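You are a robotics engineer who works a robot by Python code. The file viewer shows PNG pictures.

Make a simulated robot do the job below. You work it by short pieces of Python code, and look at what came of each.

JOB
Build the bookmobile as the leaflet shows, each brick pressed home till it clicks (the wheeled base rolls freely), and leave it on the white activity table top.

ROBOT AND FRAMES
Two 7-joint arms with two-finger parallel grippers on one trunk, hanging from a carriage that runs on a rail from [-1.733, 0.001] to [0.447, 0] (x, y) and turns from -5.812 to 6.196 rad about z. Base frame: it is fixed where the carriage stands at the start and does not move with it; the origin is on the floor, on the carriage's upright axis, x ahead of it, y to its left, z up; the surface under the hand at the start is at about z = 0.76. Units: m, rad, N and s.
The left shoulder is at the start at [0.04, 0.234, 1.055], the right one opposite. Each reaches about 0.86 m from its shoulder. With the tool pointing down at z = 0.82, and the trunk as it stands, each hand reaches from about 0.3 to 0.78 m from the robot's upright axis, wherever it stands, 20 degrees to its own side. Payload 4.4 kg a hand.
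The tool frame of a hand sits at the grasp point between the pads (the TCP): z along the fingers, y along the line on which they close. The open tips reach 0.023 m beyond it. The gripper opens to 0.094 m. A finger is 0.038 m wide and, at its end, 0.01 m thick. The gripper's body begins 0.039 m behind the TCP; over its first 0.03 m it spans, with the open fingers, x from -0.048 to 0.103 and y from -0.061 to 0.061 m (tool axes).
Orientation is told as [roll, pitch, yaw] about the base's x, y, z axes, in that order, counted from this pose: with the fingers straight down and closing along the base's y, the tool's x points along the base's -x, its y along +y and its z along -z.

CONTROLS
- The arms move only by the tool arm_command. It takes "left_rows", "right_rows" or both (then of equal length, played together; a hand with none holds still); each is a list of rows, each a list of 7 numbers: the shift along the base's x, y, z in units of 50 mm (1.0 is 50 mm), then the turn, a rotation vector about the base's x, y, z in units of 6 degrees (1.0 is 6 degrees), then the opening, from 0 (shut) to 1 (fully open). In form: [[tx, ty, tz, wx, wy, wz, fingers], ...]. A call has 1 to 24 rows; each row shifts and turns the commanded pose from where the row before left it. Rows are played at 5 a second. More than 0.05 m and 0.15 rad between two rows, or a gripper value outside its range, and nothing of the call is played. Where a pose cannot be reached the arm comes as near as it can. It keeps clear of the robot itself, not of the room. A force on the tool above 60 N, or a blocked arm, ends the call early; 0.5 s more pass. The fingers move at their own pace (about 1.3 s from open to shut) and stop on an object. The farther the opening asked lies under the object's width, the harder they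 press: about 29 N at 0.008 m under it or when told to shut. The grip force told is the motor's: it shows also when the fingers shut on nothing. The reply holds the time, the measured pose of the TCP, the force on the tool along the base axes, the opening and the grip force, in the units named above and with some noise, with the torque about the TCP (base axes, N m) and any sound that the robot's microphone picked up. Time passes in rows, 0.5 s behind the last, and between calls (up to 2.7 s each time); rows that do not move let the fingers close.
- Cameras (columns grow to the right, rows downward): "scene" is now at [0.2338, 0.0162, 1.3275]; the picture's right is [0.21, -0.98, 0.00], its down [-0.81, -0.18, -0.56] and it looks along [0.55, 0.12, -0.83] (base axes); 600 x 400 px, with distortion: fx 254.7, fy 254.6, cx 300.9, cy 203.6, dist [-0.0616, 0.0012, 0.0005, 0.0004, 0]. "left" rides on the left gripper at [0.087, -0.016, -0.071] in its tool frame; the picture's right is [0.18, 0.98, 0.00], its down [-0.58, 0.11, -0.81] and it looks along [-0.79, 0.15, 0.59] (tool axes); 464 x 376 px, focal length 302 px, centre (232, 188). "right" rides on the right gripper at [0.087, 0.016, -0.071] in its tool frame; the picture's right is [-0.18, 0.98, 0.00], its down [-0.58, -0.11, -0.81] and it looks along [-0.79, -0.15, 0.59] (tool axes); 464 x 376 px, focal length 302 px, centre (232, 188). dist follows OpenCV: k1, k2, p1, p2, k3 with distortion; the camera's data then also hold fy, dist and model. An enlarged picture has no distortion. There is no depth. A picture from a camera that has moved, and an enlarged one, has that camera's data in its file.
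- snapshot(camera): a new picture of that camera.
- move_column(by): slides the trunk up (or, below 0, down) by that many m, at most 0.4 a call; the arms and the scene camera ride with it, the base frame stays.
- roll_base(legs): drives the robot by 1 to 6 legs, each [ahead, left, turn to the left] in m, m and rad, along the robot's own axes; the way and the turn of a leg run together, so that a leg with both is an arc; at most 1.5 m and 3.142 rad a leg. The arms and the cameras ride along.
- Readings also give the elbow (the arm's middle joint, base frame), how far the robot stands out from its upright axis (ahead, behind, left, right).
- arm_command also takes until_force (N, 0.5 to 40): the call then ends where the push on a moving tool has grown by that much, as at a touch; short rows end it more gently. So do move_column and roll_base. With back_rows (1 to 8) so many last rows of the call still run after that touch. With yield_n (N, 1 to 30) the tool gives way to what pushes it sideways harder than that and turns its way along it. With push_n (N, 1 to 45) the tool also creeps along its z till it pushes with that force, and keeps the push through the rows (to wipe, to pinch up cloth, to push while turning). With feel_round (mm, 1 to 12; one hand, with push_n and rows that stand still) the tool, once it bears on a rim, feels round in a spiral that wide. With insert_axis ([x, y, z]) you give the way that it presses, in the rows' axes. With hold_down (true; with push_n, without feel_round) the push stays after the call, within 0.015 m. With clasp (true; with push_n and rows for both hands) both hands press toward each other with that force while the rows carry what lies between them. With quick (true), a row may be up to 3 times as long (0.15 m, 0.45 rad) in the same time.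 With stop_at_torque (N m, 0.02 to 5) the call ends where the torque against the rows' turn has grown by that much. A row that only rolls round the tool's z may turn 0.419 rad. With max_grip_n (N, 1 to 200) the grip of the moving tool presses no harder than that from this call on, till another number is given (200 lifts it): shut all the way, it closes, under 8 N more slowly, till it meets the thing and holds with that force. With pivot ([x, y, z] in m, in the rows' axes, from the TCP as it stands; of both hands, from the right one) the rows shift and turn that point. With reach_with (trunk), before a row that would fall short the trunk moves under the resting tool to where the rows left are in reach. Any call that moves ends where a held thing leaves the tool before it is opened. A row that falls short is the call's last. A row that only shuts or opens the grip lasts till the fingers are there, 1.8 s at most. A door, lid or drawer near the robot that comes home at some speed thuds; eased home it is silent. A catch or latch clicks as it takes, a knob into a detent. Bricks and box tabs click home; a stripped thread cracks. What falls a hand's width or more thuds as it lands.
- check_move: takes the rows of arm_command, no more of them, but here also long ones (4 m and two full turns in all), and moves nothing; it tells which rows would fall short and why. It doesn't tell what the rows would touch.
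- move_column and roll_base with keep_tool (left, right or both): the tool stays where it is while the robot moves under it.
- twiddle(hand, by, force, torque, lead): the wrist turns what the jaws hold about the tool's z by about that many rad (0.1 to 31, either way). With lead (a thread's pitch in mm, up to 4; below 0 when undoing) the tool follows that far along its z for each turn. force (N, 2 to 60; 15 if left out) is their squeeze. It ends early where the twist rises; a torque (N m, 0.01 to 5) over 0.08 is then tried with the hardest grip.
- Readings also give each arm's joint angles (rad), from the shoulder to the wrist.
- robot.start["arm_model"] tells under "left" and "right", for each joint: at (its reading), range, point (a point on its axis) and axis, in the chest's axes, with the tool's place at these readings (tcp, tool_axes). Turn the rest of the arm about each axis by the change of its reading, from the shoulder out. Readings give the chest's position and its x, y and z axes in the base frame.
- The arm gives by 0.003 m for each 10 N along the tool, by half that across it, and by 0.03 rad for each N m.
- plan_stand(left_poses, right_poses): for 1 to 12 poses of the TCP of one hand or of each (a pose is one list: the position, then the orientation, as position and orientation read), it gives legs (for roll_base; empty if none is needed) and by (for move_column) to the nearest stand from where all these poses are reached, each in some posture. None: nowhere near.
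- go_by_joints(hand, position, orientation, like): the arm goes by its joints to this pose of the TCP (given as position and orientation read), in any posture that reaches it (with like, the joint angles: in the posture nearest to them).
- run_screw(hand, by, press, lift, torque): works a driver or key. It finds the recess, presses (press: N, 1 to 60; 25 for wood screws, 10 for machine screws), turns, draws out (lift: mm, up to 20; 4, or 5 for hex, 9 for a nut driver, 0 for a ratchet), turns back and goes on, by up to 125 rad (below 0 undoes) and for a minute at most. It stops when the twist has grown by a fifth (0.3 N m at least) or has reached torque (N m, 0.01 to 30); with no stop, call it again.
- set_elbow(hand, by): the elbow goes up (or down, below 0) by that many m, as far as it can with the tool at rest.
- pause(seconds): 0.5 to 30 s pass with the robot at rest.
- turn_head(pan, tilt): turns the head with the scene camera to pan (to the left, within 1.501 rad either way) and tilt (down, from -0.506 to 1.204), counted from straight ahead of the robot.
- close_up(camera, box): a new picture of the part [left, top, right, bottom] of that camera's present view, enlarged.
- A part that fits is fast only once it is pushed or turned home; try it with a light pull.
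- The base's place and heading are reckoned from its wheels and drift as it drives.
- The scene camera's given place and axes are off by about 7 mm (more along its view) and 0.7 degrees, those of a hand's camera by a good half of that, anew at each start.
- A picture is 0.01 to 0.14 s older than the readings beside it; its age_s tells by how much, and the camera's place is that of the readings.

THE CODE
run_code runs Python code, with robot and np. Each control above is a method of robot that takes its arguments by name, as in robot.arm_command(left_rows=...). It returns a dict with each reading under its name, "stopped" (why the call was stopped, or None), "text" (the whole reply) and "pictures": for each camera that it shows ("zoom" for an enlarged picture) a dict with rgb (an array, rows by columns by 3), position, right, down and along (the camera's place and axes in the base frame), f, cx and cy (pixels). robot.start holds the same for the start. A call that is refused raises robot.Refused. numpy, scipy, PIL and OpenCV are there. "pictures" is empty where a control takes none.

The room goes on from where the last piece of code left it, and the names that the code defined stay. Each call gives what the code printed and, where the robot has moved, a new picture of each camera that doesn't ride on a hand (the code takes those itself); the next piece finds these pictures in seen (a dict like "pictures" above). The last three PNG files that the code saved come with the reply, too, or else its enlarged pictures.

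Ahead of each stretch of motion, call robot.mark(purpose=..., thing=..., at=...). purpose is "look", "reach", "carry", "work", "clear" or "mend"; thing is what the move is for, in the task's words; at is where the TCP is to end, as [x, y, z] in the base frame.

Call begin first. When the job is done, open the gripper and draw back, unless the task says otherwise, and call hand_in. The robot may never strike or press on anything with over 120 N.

Request:
begin()

```text
The code runs in /workdir/runs/start0.
clock: 0.0
left_position: [0.3948, 0.4768, 1.0034]
left_orientation: [0.0, 0.001, 0.0]
left_contact_force: [0.1, -0.3, -0.6]
left_torque: [0.0, 0.01, -0.04]
left_opening: 0.094
left_grasp_force: 0.0
left_joint angles: [0.934, 1.379, -0.515, 1.962, 1.63, -2.011, 0.534]
left_elbow: [0.1263, 0.5995, 1.0269]
right_position: [0.5395, -0.0555, 1.024]
right_orientation: [0.0, 0.001, 0.001]
right_contact_force: [-0.1, -0.8, 0.3]
right_torque: [0.01, 0.0, 0.01]
right_opening: 0.094
right_grasp_force: 0.1
right_joint angles: [1.518, 0.305, -1.114, 1.541, 1.503, -2.011, 1.21]
right_elbow: [0.4049, -0.3207, 1.0486]
trunk travel left (down, up): [-0.192, 0.578]
robot x, y, heading: [0.0033, 0.0013, -0.001]
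stands out: [0.589, 0.094, 0.674, 0.398]
chest position: [-0.0003, -0.0004, 1.0547]
chest axes: [[1.0, 0.0, 0.0], [0.0, 1.0, 0.0], [0.0, 0.0, 1.0]]
head pan, tilt: [0.216, 0.977]
at 0 s; pictures: scene
```

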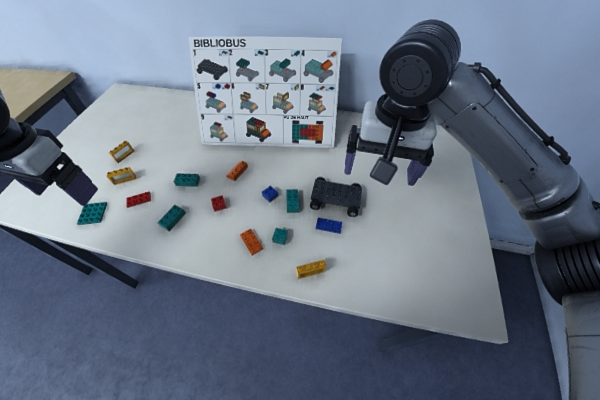

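```python
from PIL import Image
import numpy as np, json
def save(p,name,scale=1):
    im=Image.fromarray(np.asarray(p['rgb']).astype(np.uint8))
    if scale!=1: im=im.resize((int(im.width*scale),int(im.height*scale)),Image.LANCZOS)
    im.save(name)
print(robot.start.keys())
print({k:v for k,v in robot.start['pictures']['scene'].items() if k!='rgb'})
print(robot.start['arm_model'])
r=robot.close_up(camera='scene',box=[180,30,350,155])
print(r['text'])
z=r['pictures']['zoom']; print({k:v for k,v in z.items() if k!='rgb'}, z['rgb'].shape)
save(z,'leaf.png')
r=robot.close_up(camera='scene',box=[60,125,380,295])
save(r['pictures']['zoom'],'br.png')
```

```text
dict_keys(['stopped', 'text', 'clock', 'left_position', 'left_orientation', 'left_contact_force', 'left_torque', 'left_opening', 'left_grasp_force', 'left_joint angles', 'left_elbow', 'right_position', 'right_orientation', 'right_contact_force', 'right_torque', 'right_opening', 'right_grasp_force', 'right_joint angles', 'right_elbow', 'trunk travel left (down, up)', 'robot x, y, heading', 'stands out', 'chest position', 'chest axes', 'head pan, tilt', 'pictures', 'arm_model'])
{'position': array([0.2338, 0.0162, 1.3275]), 'right': array([ 0.2145, -0.9767,  0.    ]), 'down': array([-0.8101, -0.1779, -0.5587]), 'along': array([ 0.5457,  0.1198, -0.8294]), 'f': 254.7, 'cx': 300.9, 'cy': 203.6, 'fy': 254.6, 'dist': array([-0.0616,  0.0012,  0.0005,  0.0004,  0.    ]), 'model': 'radial', 'age_s': 0.037}
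{'left': {'at': [0.9341, 1.37968, -0.51417, 1.96175, 1.62961, -2.0101, 0.53442], 'range': [[-1.15192, 2.96706], [-0.40143, 2.56563], [-2.56563, 2.56563], [0.03491, 2.51327], [-2.86234, 2.86234], [-2.00713, 2.00713], [-3.00197, 3.00197]], 'point': [[0.04, 0.1614, 0.0], [0.04, 0.2344, 0.0], [0.0572, 0.3447, -0.0127], [0.1255, 0.5991, -0.0294], [0.2219, 0.5784, 0.0165], [0.3944, 0.4765, 0.1106], [0.3944, 0.4765, 0.0556]], 'axis': [[0.0, -1.0, 0.0], [0.5946, 0.0, 0.804], [-0.1528, -0.9818, 0.113], [0.3949, -0.1654, -0.9037], [-0.7794, 0.4605, -0.4249], [-0.5088, -0.8609, 0.0003], [0.0006, 0.0, 1.0]], 'slides': [False, False, False, False, False, False, False], 'tcp': [0.3943, 0.4765, -0.0514], 'tool_axes': [[-1.0, -0.0006, 0.0006], [-0.0006, 1.0, 0.0], [-0.0006, 0.0, -1.0]]}, 'right': {'at': [1.51913, 0.30473, -1.11404, 1.54182, 1.50203, -2.0101, 1.20951], 'range': [[-1.15192, 2.96706], [-0.40143, 2.56563], [-2.56563, 2.56563], [0.03491, 2.51327], [-2.86234, 2.86234], [-2.00713, 2.00713], [-3.00197, 3.00197]], 'point': [[0.04, -0.1614, 0.0], [0.04, -0.2343, 0.0], [0.147, -0.2681, -0.0055], [0.4059, -0.32, -0.0051], [0.4687, -0.2419, 0.0373], [0.5393, -0.0544, 0.1313], [0.5393, -0.0544, 0.0763]], 'axis': [[0.0, -1.0, 0.0], [-0.0516, 0.0, -0.9987], [0.9526, -0.3001, -0.0492], [-0.0859, -0.4206, 0.9032], [0.3193, 0.8471, 0.4249], [0.9356, -0.353, 0.0007], [0.0005, -0.0006, -1.0]], 'slides': [False, False, False, False, False, False, False], 'tcp': [0.5394, -0.0545, -0.0307], 'tool_axes': [[-1.0, -0.0005, -0.0005], [-0.0005, 1.0, -0.0006], [0.0005, -0.0006, -1.0]]}}
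2.96 times; it has an f, cx and cy of its own
{'position': array([0.2338, 0.0162, 1.3275]), 'right': array([ 0.2145, -0.9767,  0.    ]), 'down': array([-0.8101, -0.1779, -0.5587]), 'along': array([ 0.5457,  0.1198, -0.8294]), 'f': 754.7, 'cx': 412.9, 'cy': 540.4, 'age_s': 0.037} (396, 600, 3)
at 0 s; pictures: leaf.png, br.png
```

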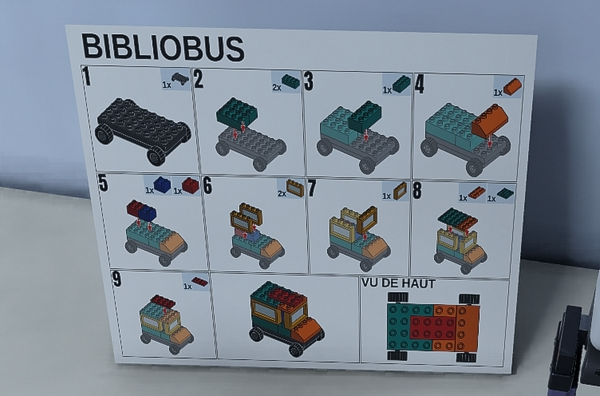

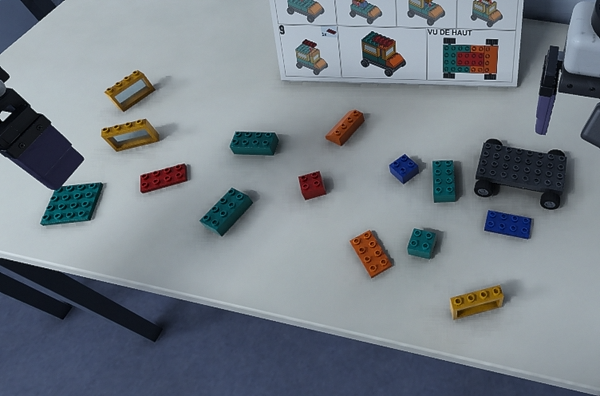

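```python
def zoom(cam,box,name=None,scale=1):
    r=robot.close_up(camera=cam,box=box); z=r['pictures']['zoom']
    if name: save(z,name,scale)
    return z
z=zoom('scene',[190,44,270,86],'a.png',2);print(z['f'],z['rgb'].shape)
z=zoom('scene',[262,44,342,86],'b.png',2)
z=zoom('scene',[192,80,272,120],'c.png',2)
```

```text
1814.8 (396, 600, 3)
at 0 s; pictures: a.png, b.png, c.png
```

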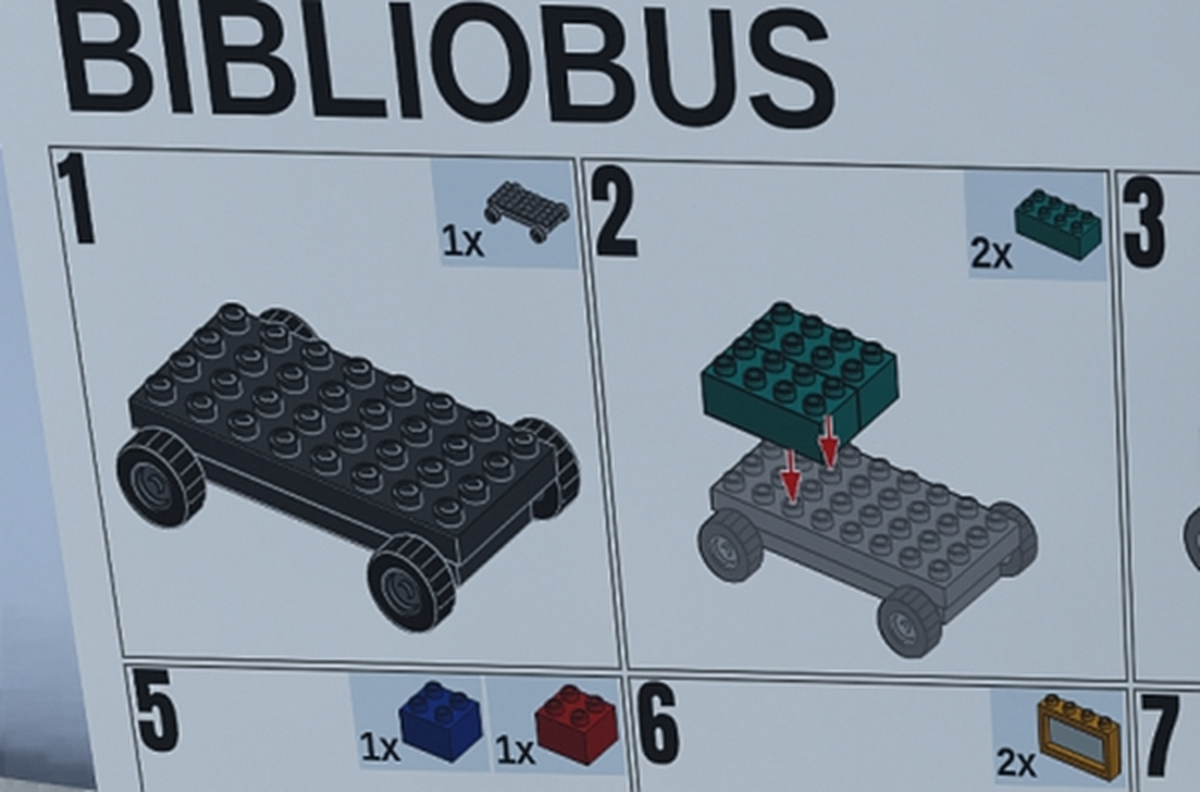

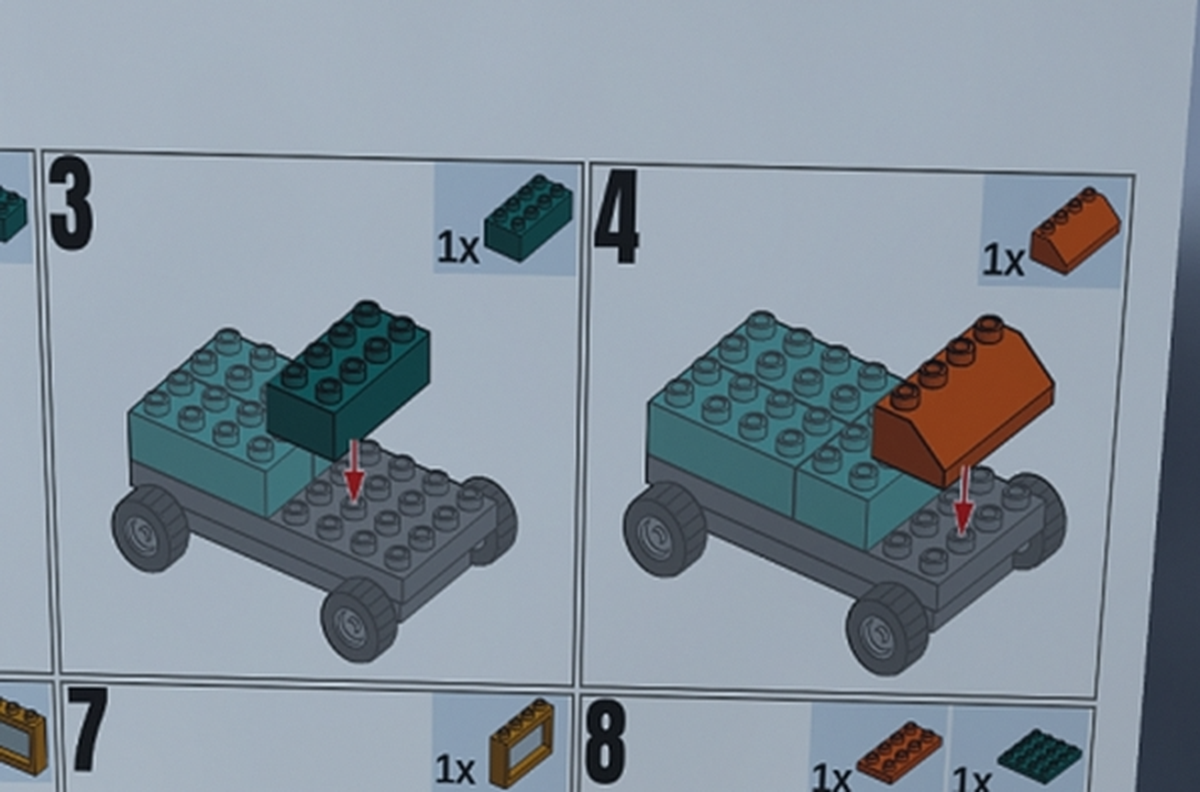

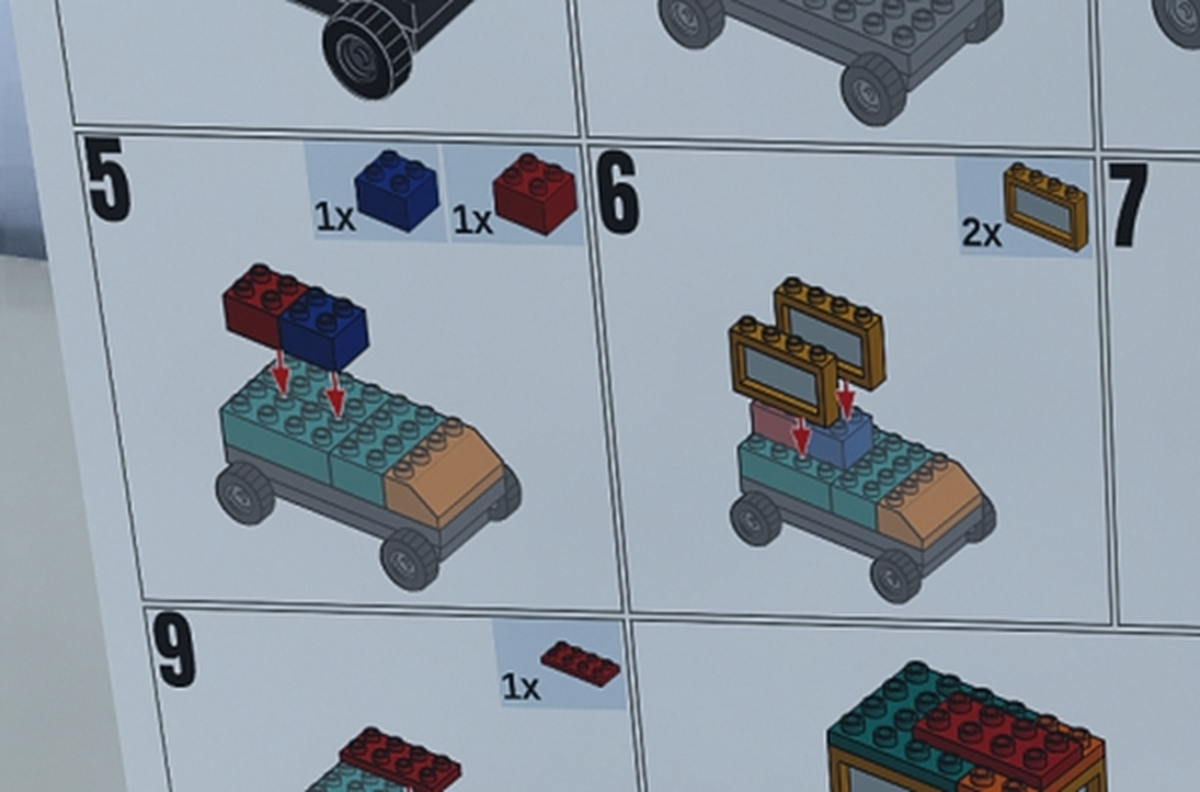

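```python
z=zoom('scene',[264,80,338,120],'a.png',2)
z=zoom('scene',[196,110,280,150],'b.png',2)
z=zoom('scene',[275,110,340,150],'c.png',2)
```

```text
at 0 s; pictures: a.png, b.png, c.png
```

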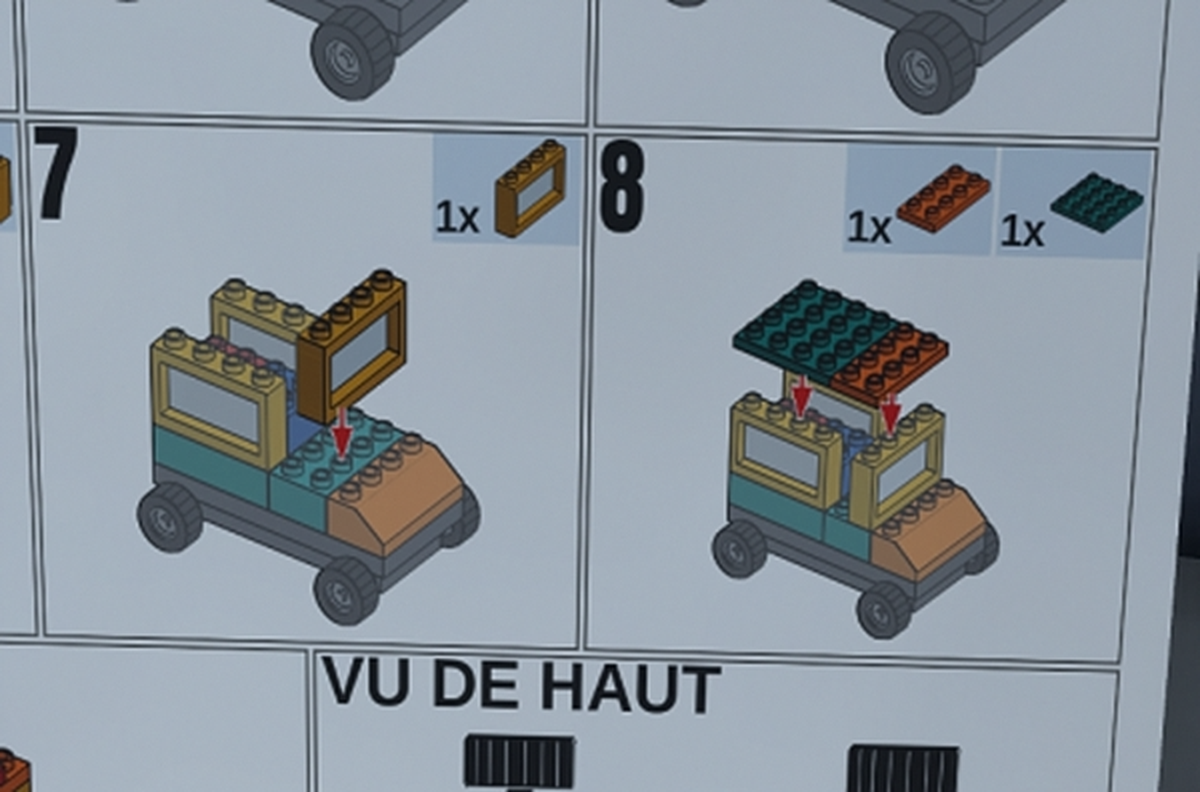

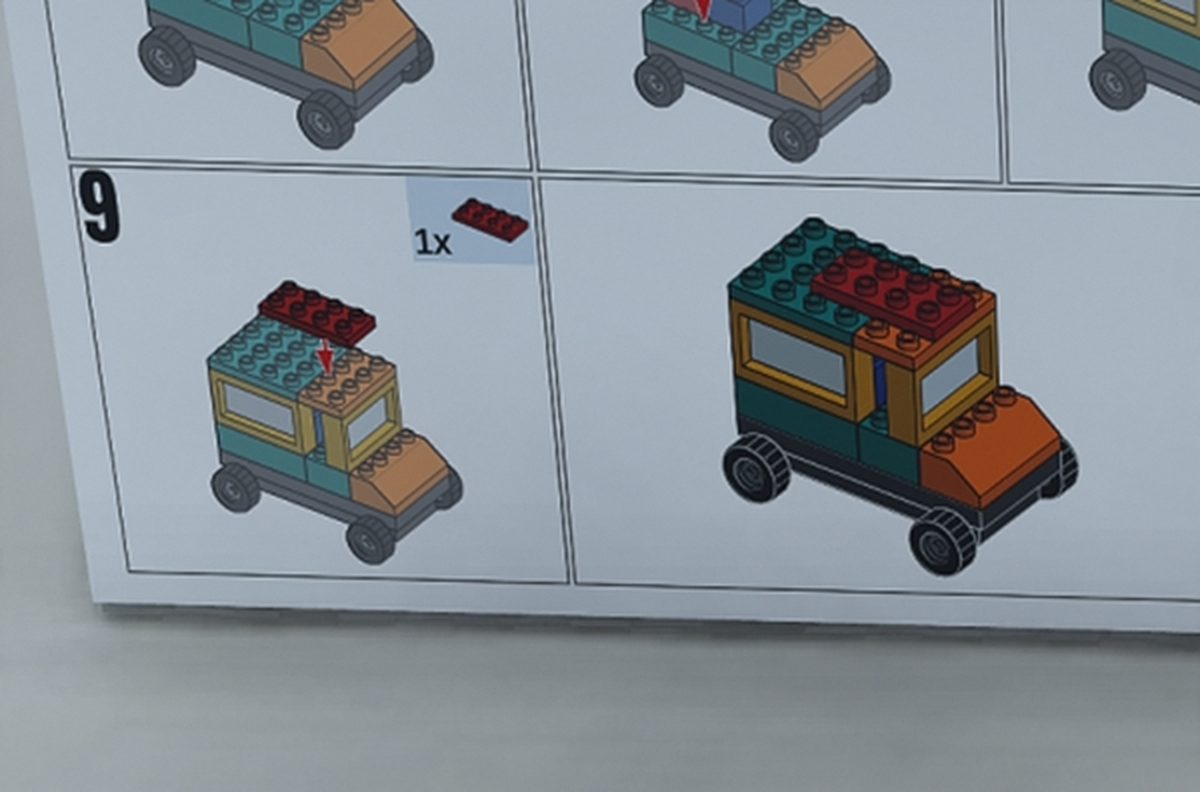

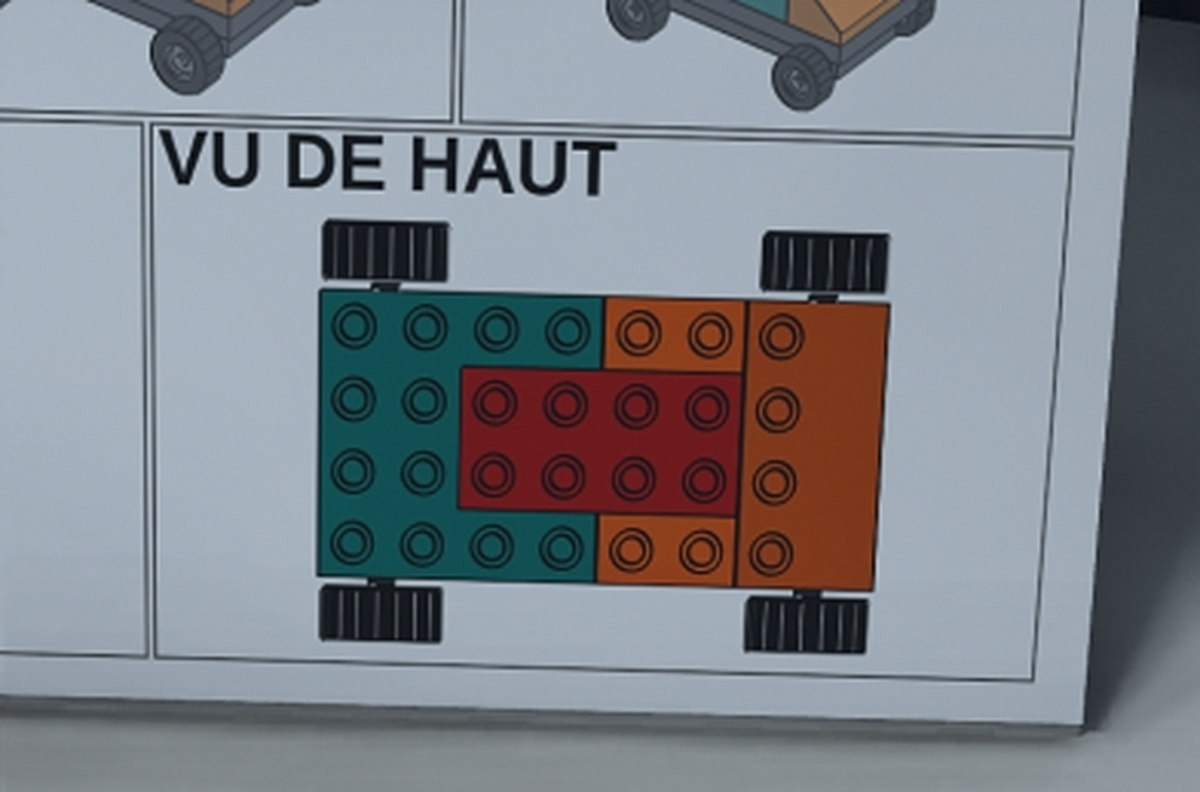

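```python
z=zoom('scene',[200,86,232,114],'a.png',2);print(z['f'])
z=zoom('scene',[232,86,264,114],'b.png',2)
z=zoom('scene',[268,86,332,116],'c.png',2)
```

```text
3235.6
at 0 s; pictures: a.png, b.png, c.png
```

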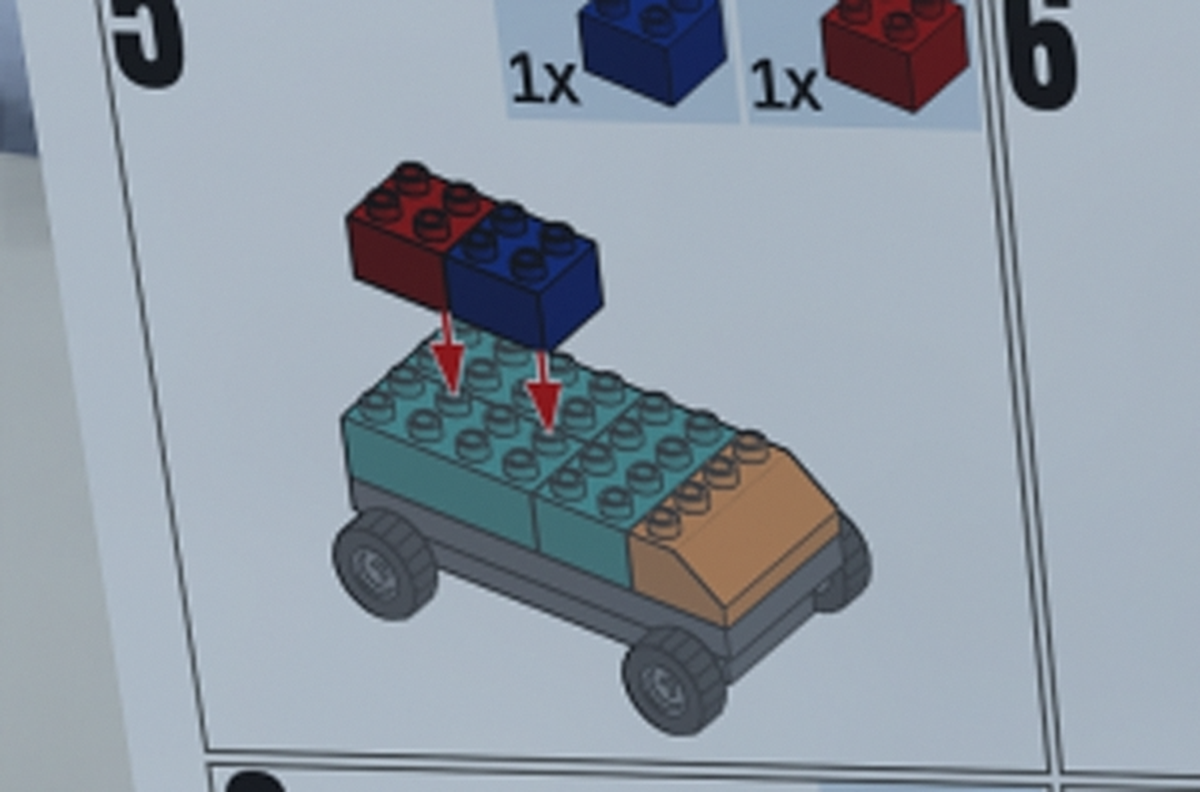

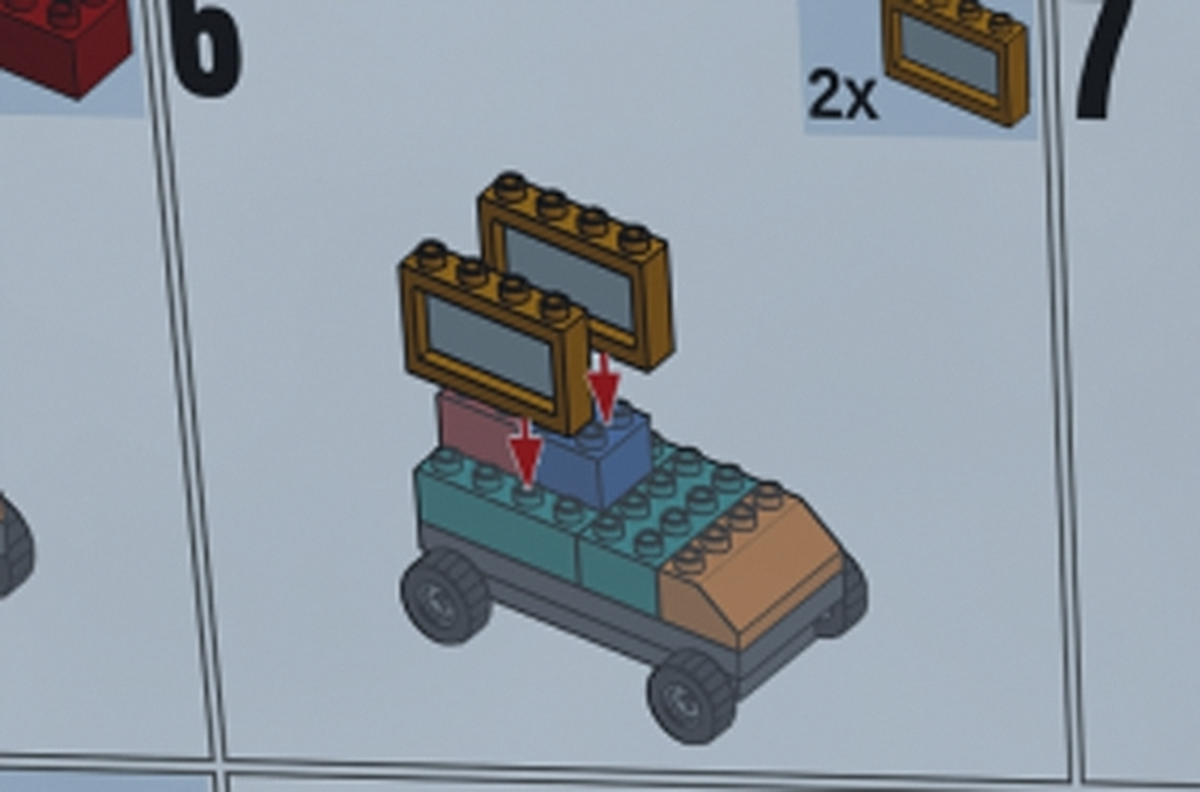

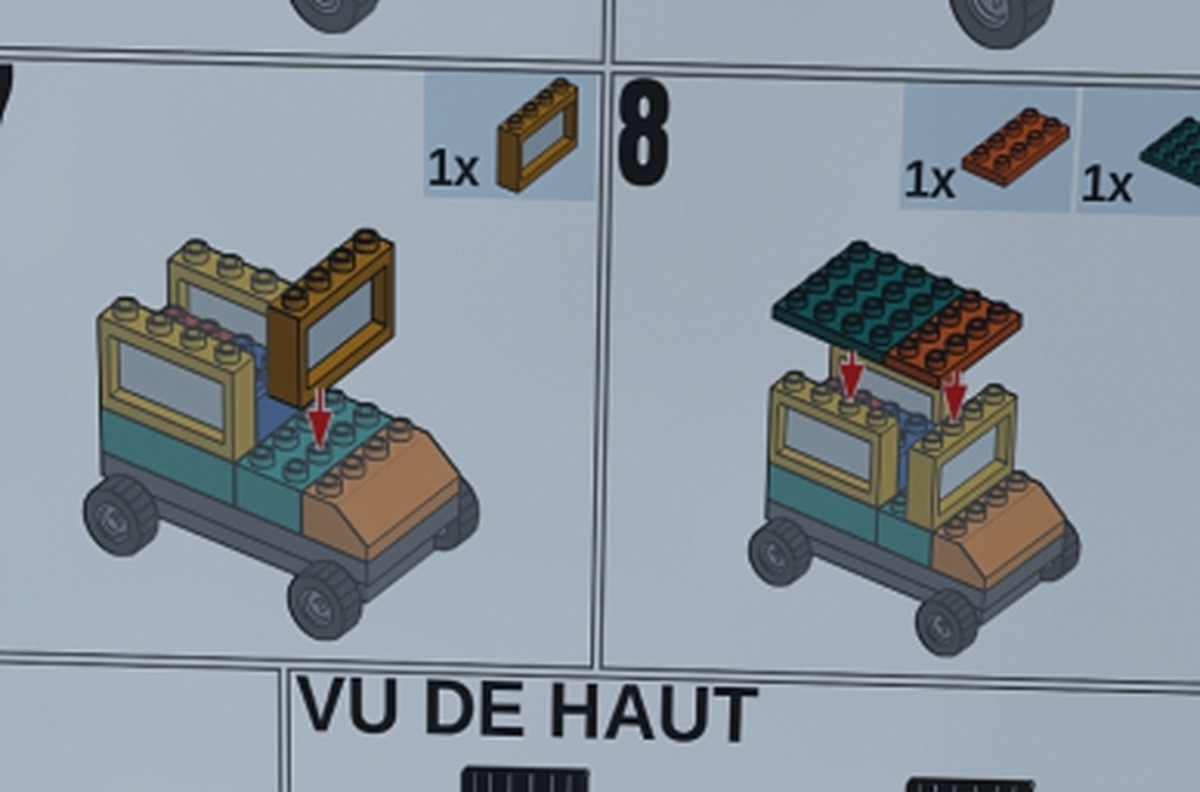

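```python
zA=zoom('scene',[70,135,200,235],'a.png',2)
zB=zoom('scene',[195,155,315,260],'b.png',2)
zC=zoom('scene',[275,170,385,285],'c.png',2)
```

```text
at 0 s; pictures: a.png, b.png, c.png
```

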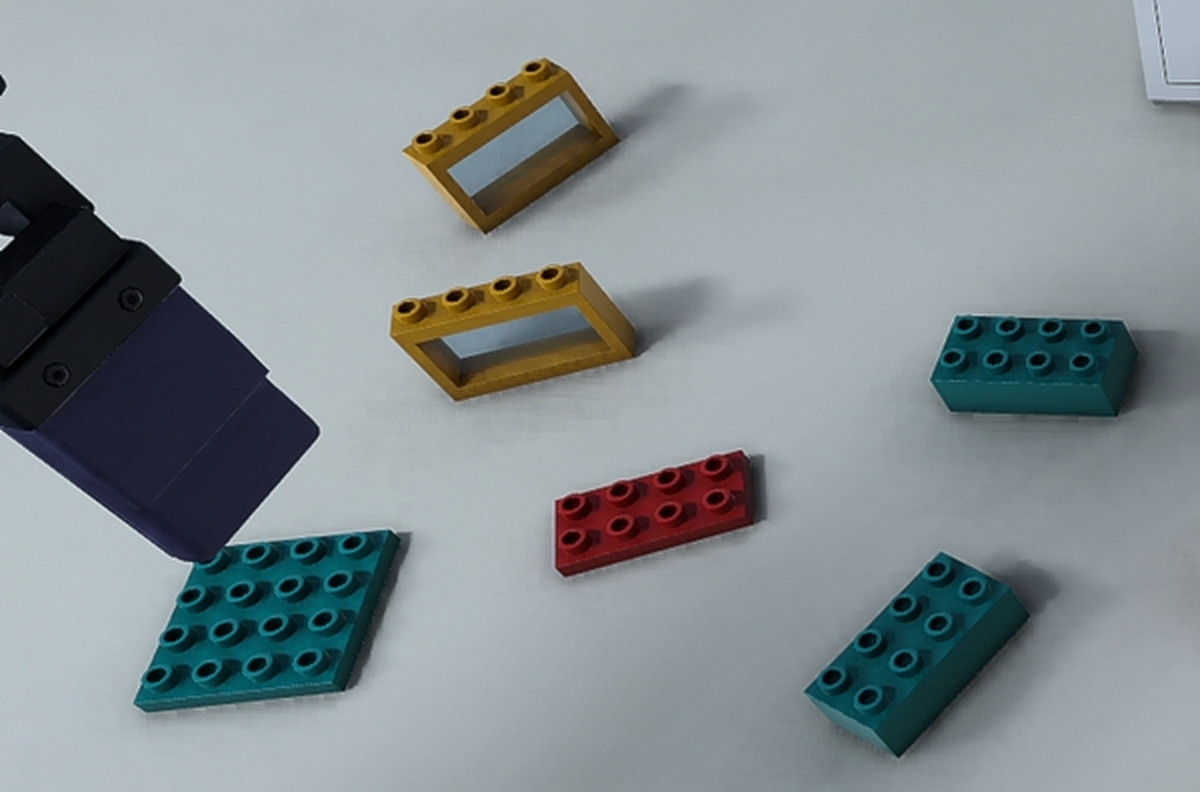

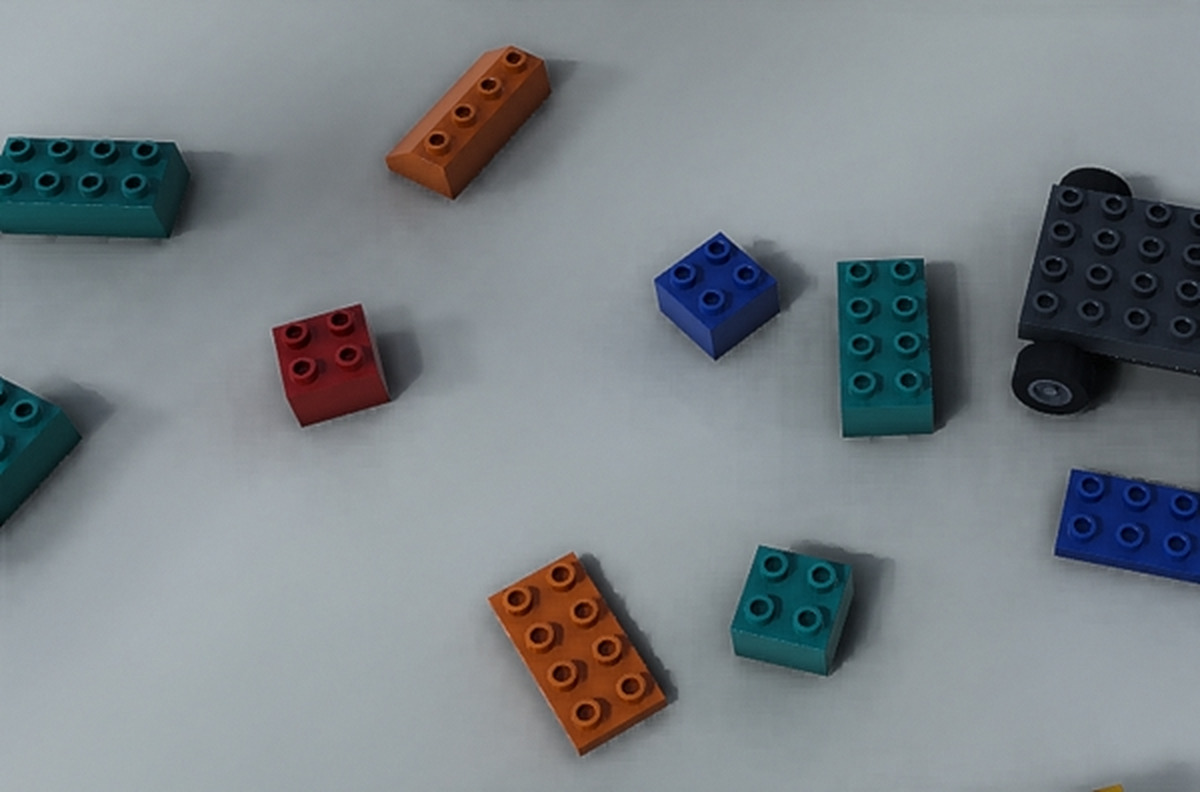

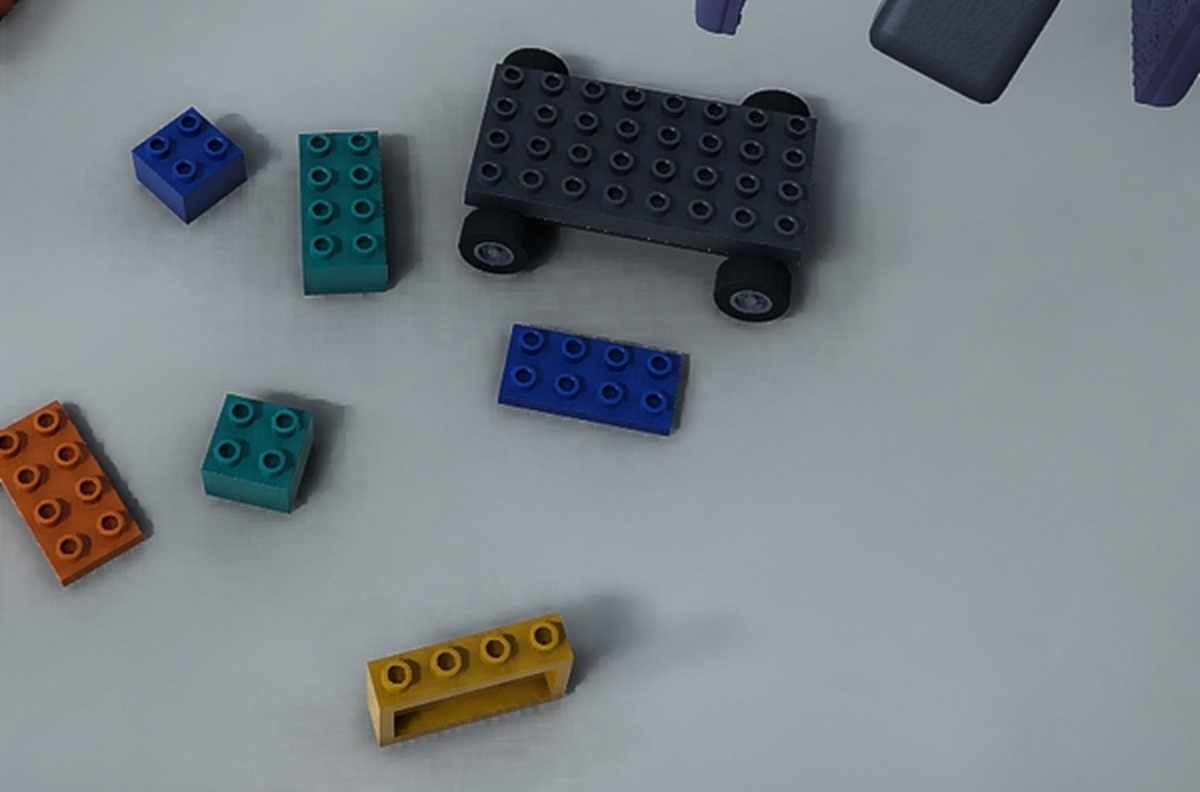

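```python
import os
print(os.cpu_count())
r=robot.snapshot(camera='left'); pl=r['pictures']['left']; print(r['text']); print(r.keys())
r=robot.snapshot(camera='right'); pr=r['pictures']['right']; print(r['text'])
print({k:v for k,v in pr.items() if k!='rgb'})
save(pl,'a.png',2); save(pr,'b.png',2)
z=zoom('scene',[305,172,368,220],'c.png',2)
```

```text
2
taken
dict_keys(['stopped', 'text', 'taken', 'pictures'])
taken
{'position': array([ 0.4535, -0.0384,  1.0953]), 'right': array([ 1.839e-01,  9.829e-01, -2.000e-04]), 'down': array([ 0.5806, -0.1084,  0.8069]), 'along': array([ 0.7931, -0.1485, -0.5907]), 'f': 302.3, 'cx': 232.0, 'cy': 188.0, 'age_s': 0.029}
at 0 s; pictures: a.png, b.png, c.png
```

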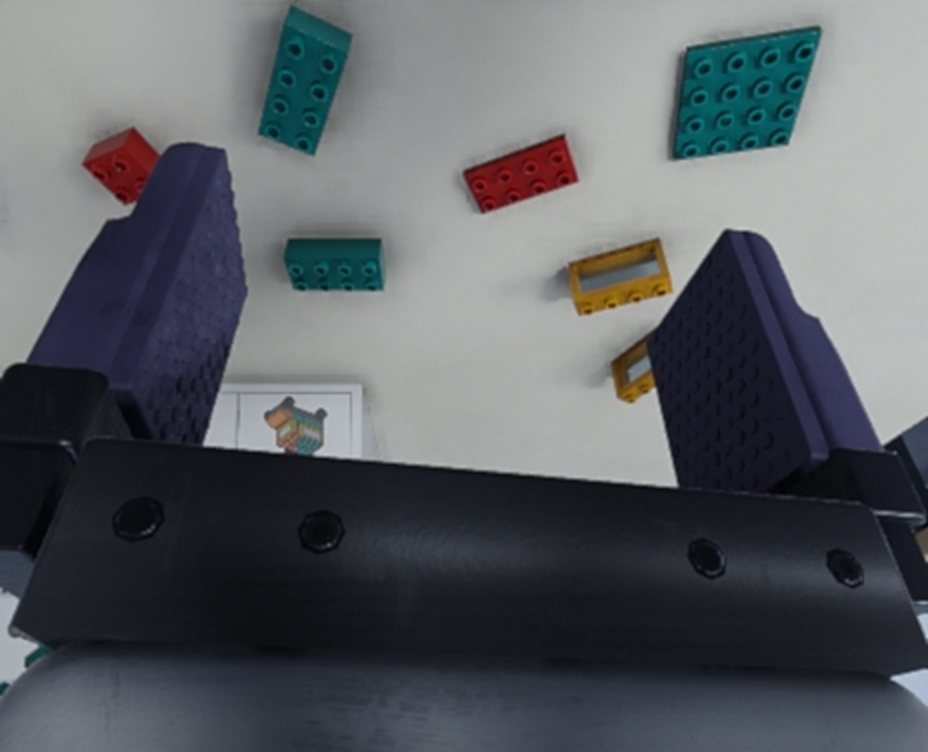

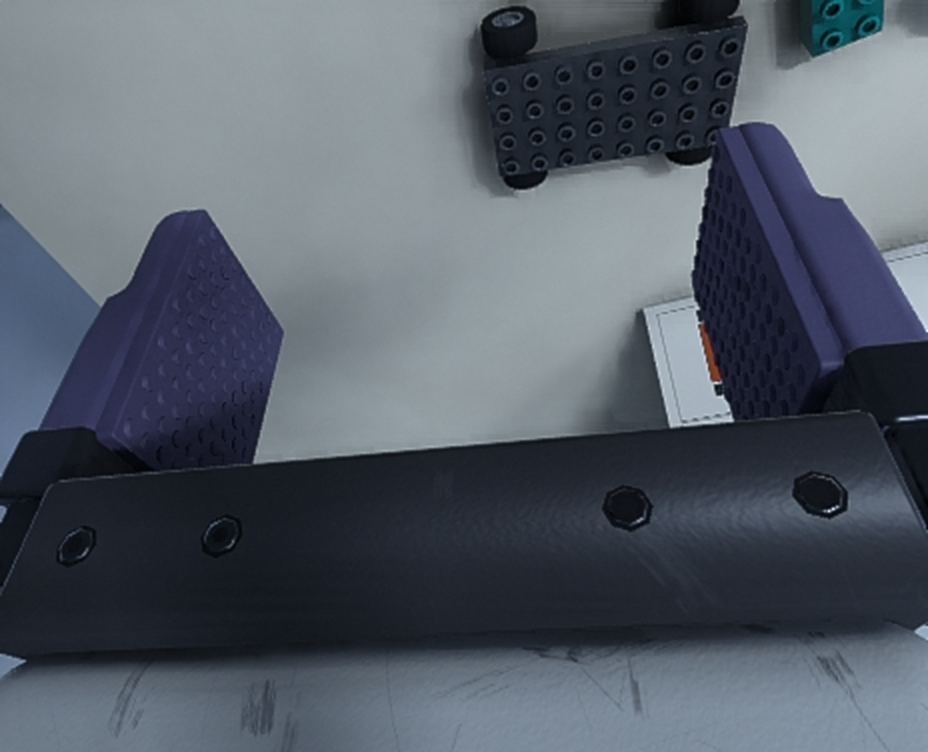

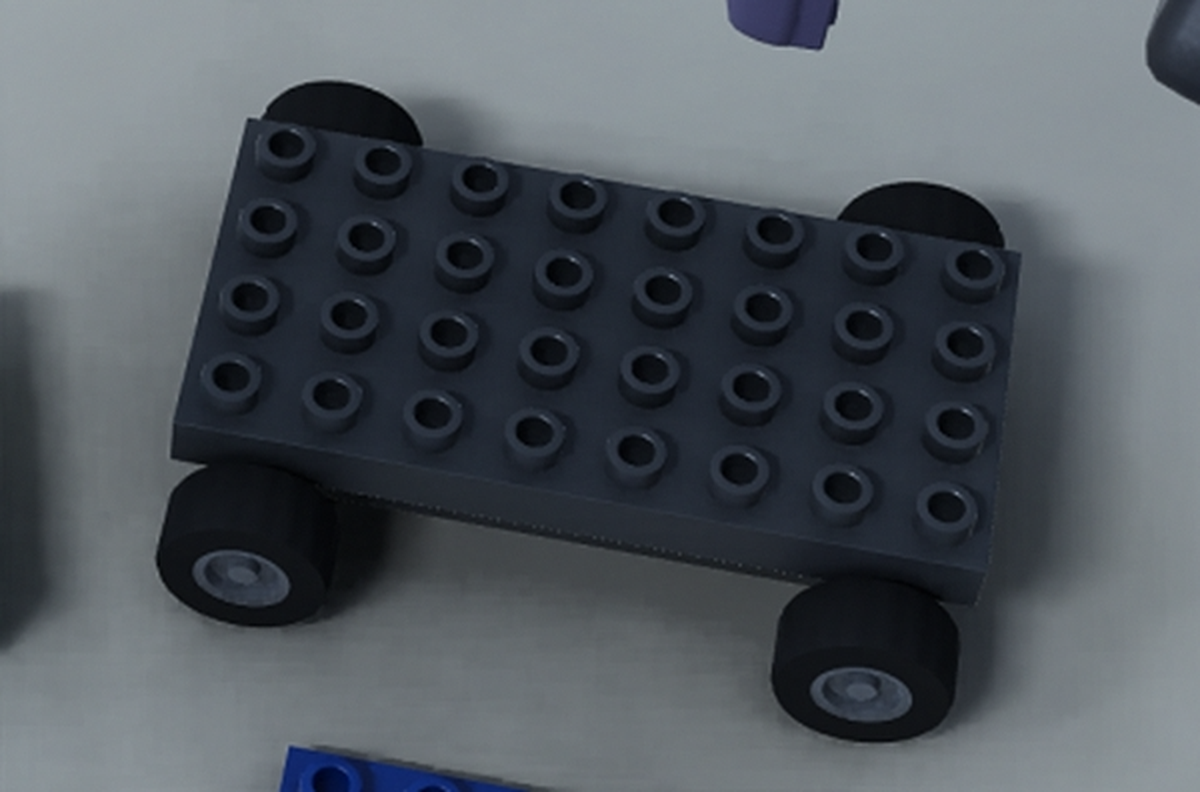

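```python
def ray(p,u,v):
    d=np.array(p['along'])+np.array(p['right'])*(u-p['cx'])/p['f']+np.array(p['down'])*(v-p['cy'])/p['f']
    return np.array(p['position']),d
def hit(p,u,v,z):
    o,d=ray(p,u,v); return o+d*(z-o[2])/d[2]
ZT=0.76
picks={'W1':(zA,0.043,[(427,140),(536,68)]),'W2':(zA,0.043,[(409,309),(551,274)]),
'P44':(zA,0.011,[(157,677),(308,660),(353,543)]),
'PR':(zA,0.011,[(572,504),(716,465),(717,498),(572,540)]),
'T1':(zA,0.0237,[(966,325),(1093,328),(1081,361),(953,358)]),
'T2':(zA,0.0237,[(972,587),(868,697),(833,678),(937,570)]),
'S':(zB,0.0237,[(437,140),(514,59)]),
'R':(zB,0.0237,[(295,333),(340,319),(348,355),(302,369)]),
'B':(zB,0.0237,[(717,248),(746,274),(711,299),(682,273)]),
'T3':(zB,0.0237,[(905,269),(908,380),(861,382),(859,271)]),
'PO':(zB,0.011,[(562,573),(631,686),(586,712),(518,598)]),
'X22':(zB,0.0237,[(774,565),(822,575),(808,619),(760,608)]),
'BASE':(zC,0.04,[(512,75),(799,124),(786,224),(490,171)]),
'XP':(zC,0.011,[(531,339),(659,363),(653,401),(523,376)]),
'W3':(zC,0.043,[(397,675),(544,635)])}
init={}
for k,(p,h,pts) in picks.items():
    P=np.array([hit(p,u/2,v/2,ZT+h) for u,v in pts])
    c=P.mean(0) if len(P)!=3 else (P[0]+P[2])/2
    d=P[1]-P[0]; yaw=np.arctan2(d[1],d[0])
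    init[k]=[c[0],c[1],yaw]
    print(k,c.round(4),round(np.degrees(yaw),1),[round(np.linalg.norm(P[i+1]-P[i])*1000,1) for i in range(len(P)-1)])
for uv in [(117,83),(508,343),(0,225)]:
    print(hit(robot.start['pictures']['scene'],*uv,ZT))
for uv in [(202,144),(335,148)]:
    print('leaflet',hit(robot.start['pictures']['scene'],*uv,ZT))
z=zoom('scene',[100,138,145,188],'a.png',2)
z=zoom('left',[275,105,345,205],'b.png',2)
z=zoom('right',[230,0,385,105],'c.png',2);print(z['f'],z['cx'],z['cy'],z['rgb'].shape)
```

```text
W1 [0.6648 0.6841 0.803 ] -20.3 [np.float64(48.5)]
W2 [0.577  0.6233 0.803 ] -56.9 [np.float64(48.2)]
P44 [0.452  0.6452 0.771 ] -69.7 [np.float64(48.5), np.float64(48.5)]
PR [0.5216 0.5401 0.771 ] -56.8 [np.float64(49.0), np.float64(15.8), np.float64(48.7)]
T1 [0.6105 0.4317 0.7837] -79.4 [np.float64(48.1), np.float64(16.0), np.float64(47.9)]
T2 [0.4855 0.4123 0.7837] 164.7 [np.float64(48.5), np.float64(15.5), np.float64(48.2)]
S [0.6736 0.297  0.7837] -17.5 [np.float64(47.7)]
R [0.554  0.3099 0.7837] -55.3 [np.float64(15.9), np.float64(16.3), np.float64(16.0)]
B [0.613  0.1846 0.7837] -124.0 [np.float64(16.2), np.float64(16.2), np.float64(16.1)]
T3 [0.6042 0.1202 0.7837] -165.7 [np.float64(47.8), np.float64(16.2), np.float64(47.8)]
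PO [0.4696 0.1911 0.771 ] -134.3 [np.float64(48.3), np.float64(16.1), np.float64(48.1)]
X22 [0.4959 0.1247 0.7837] -90.7 [np.float64(16.1), np.float64(16.2), np.float64(15.9)]
BASE [0.6379 0.0091 0.8   ] -90.1 [np.float64(111.6), np.float64(47.5), np.float64(110.9)]
XP [0.5547 0.0143 0.771 ] -90.0 [np.float64(47.8), np.float64(16.2), np.float64(47.9)]
W3 [0.427  0.0355 0.803 ] -62.0 [np.float64(48.1)]
[1.01183049 0.92969317 0.76      ]
[ 0.37214604 -0.36960523  0.76      ]
[0.37900445 0.83131705 0.76      ]
leaflet [0.7633753  0.45537641 0.76      ]
leaflet [0.8364532  0.03855812 0.76      ]
904.9 6.0 562.8 (376, 464, 3)
at 0 s; pictures: a.png, b.png, c.png
```

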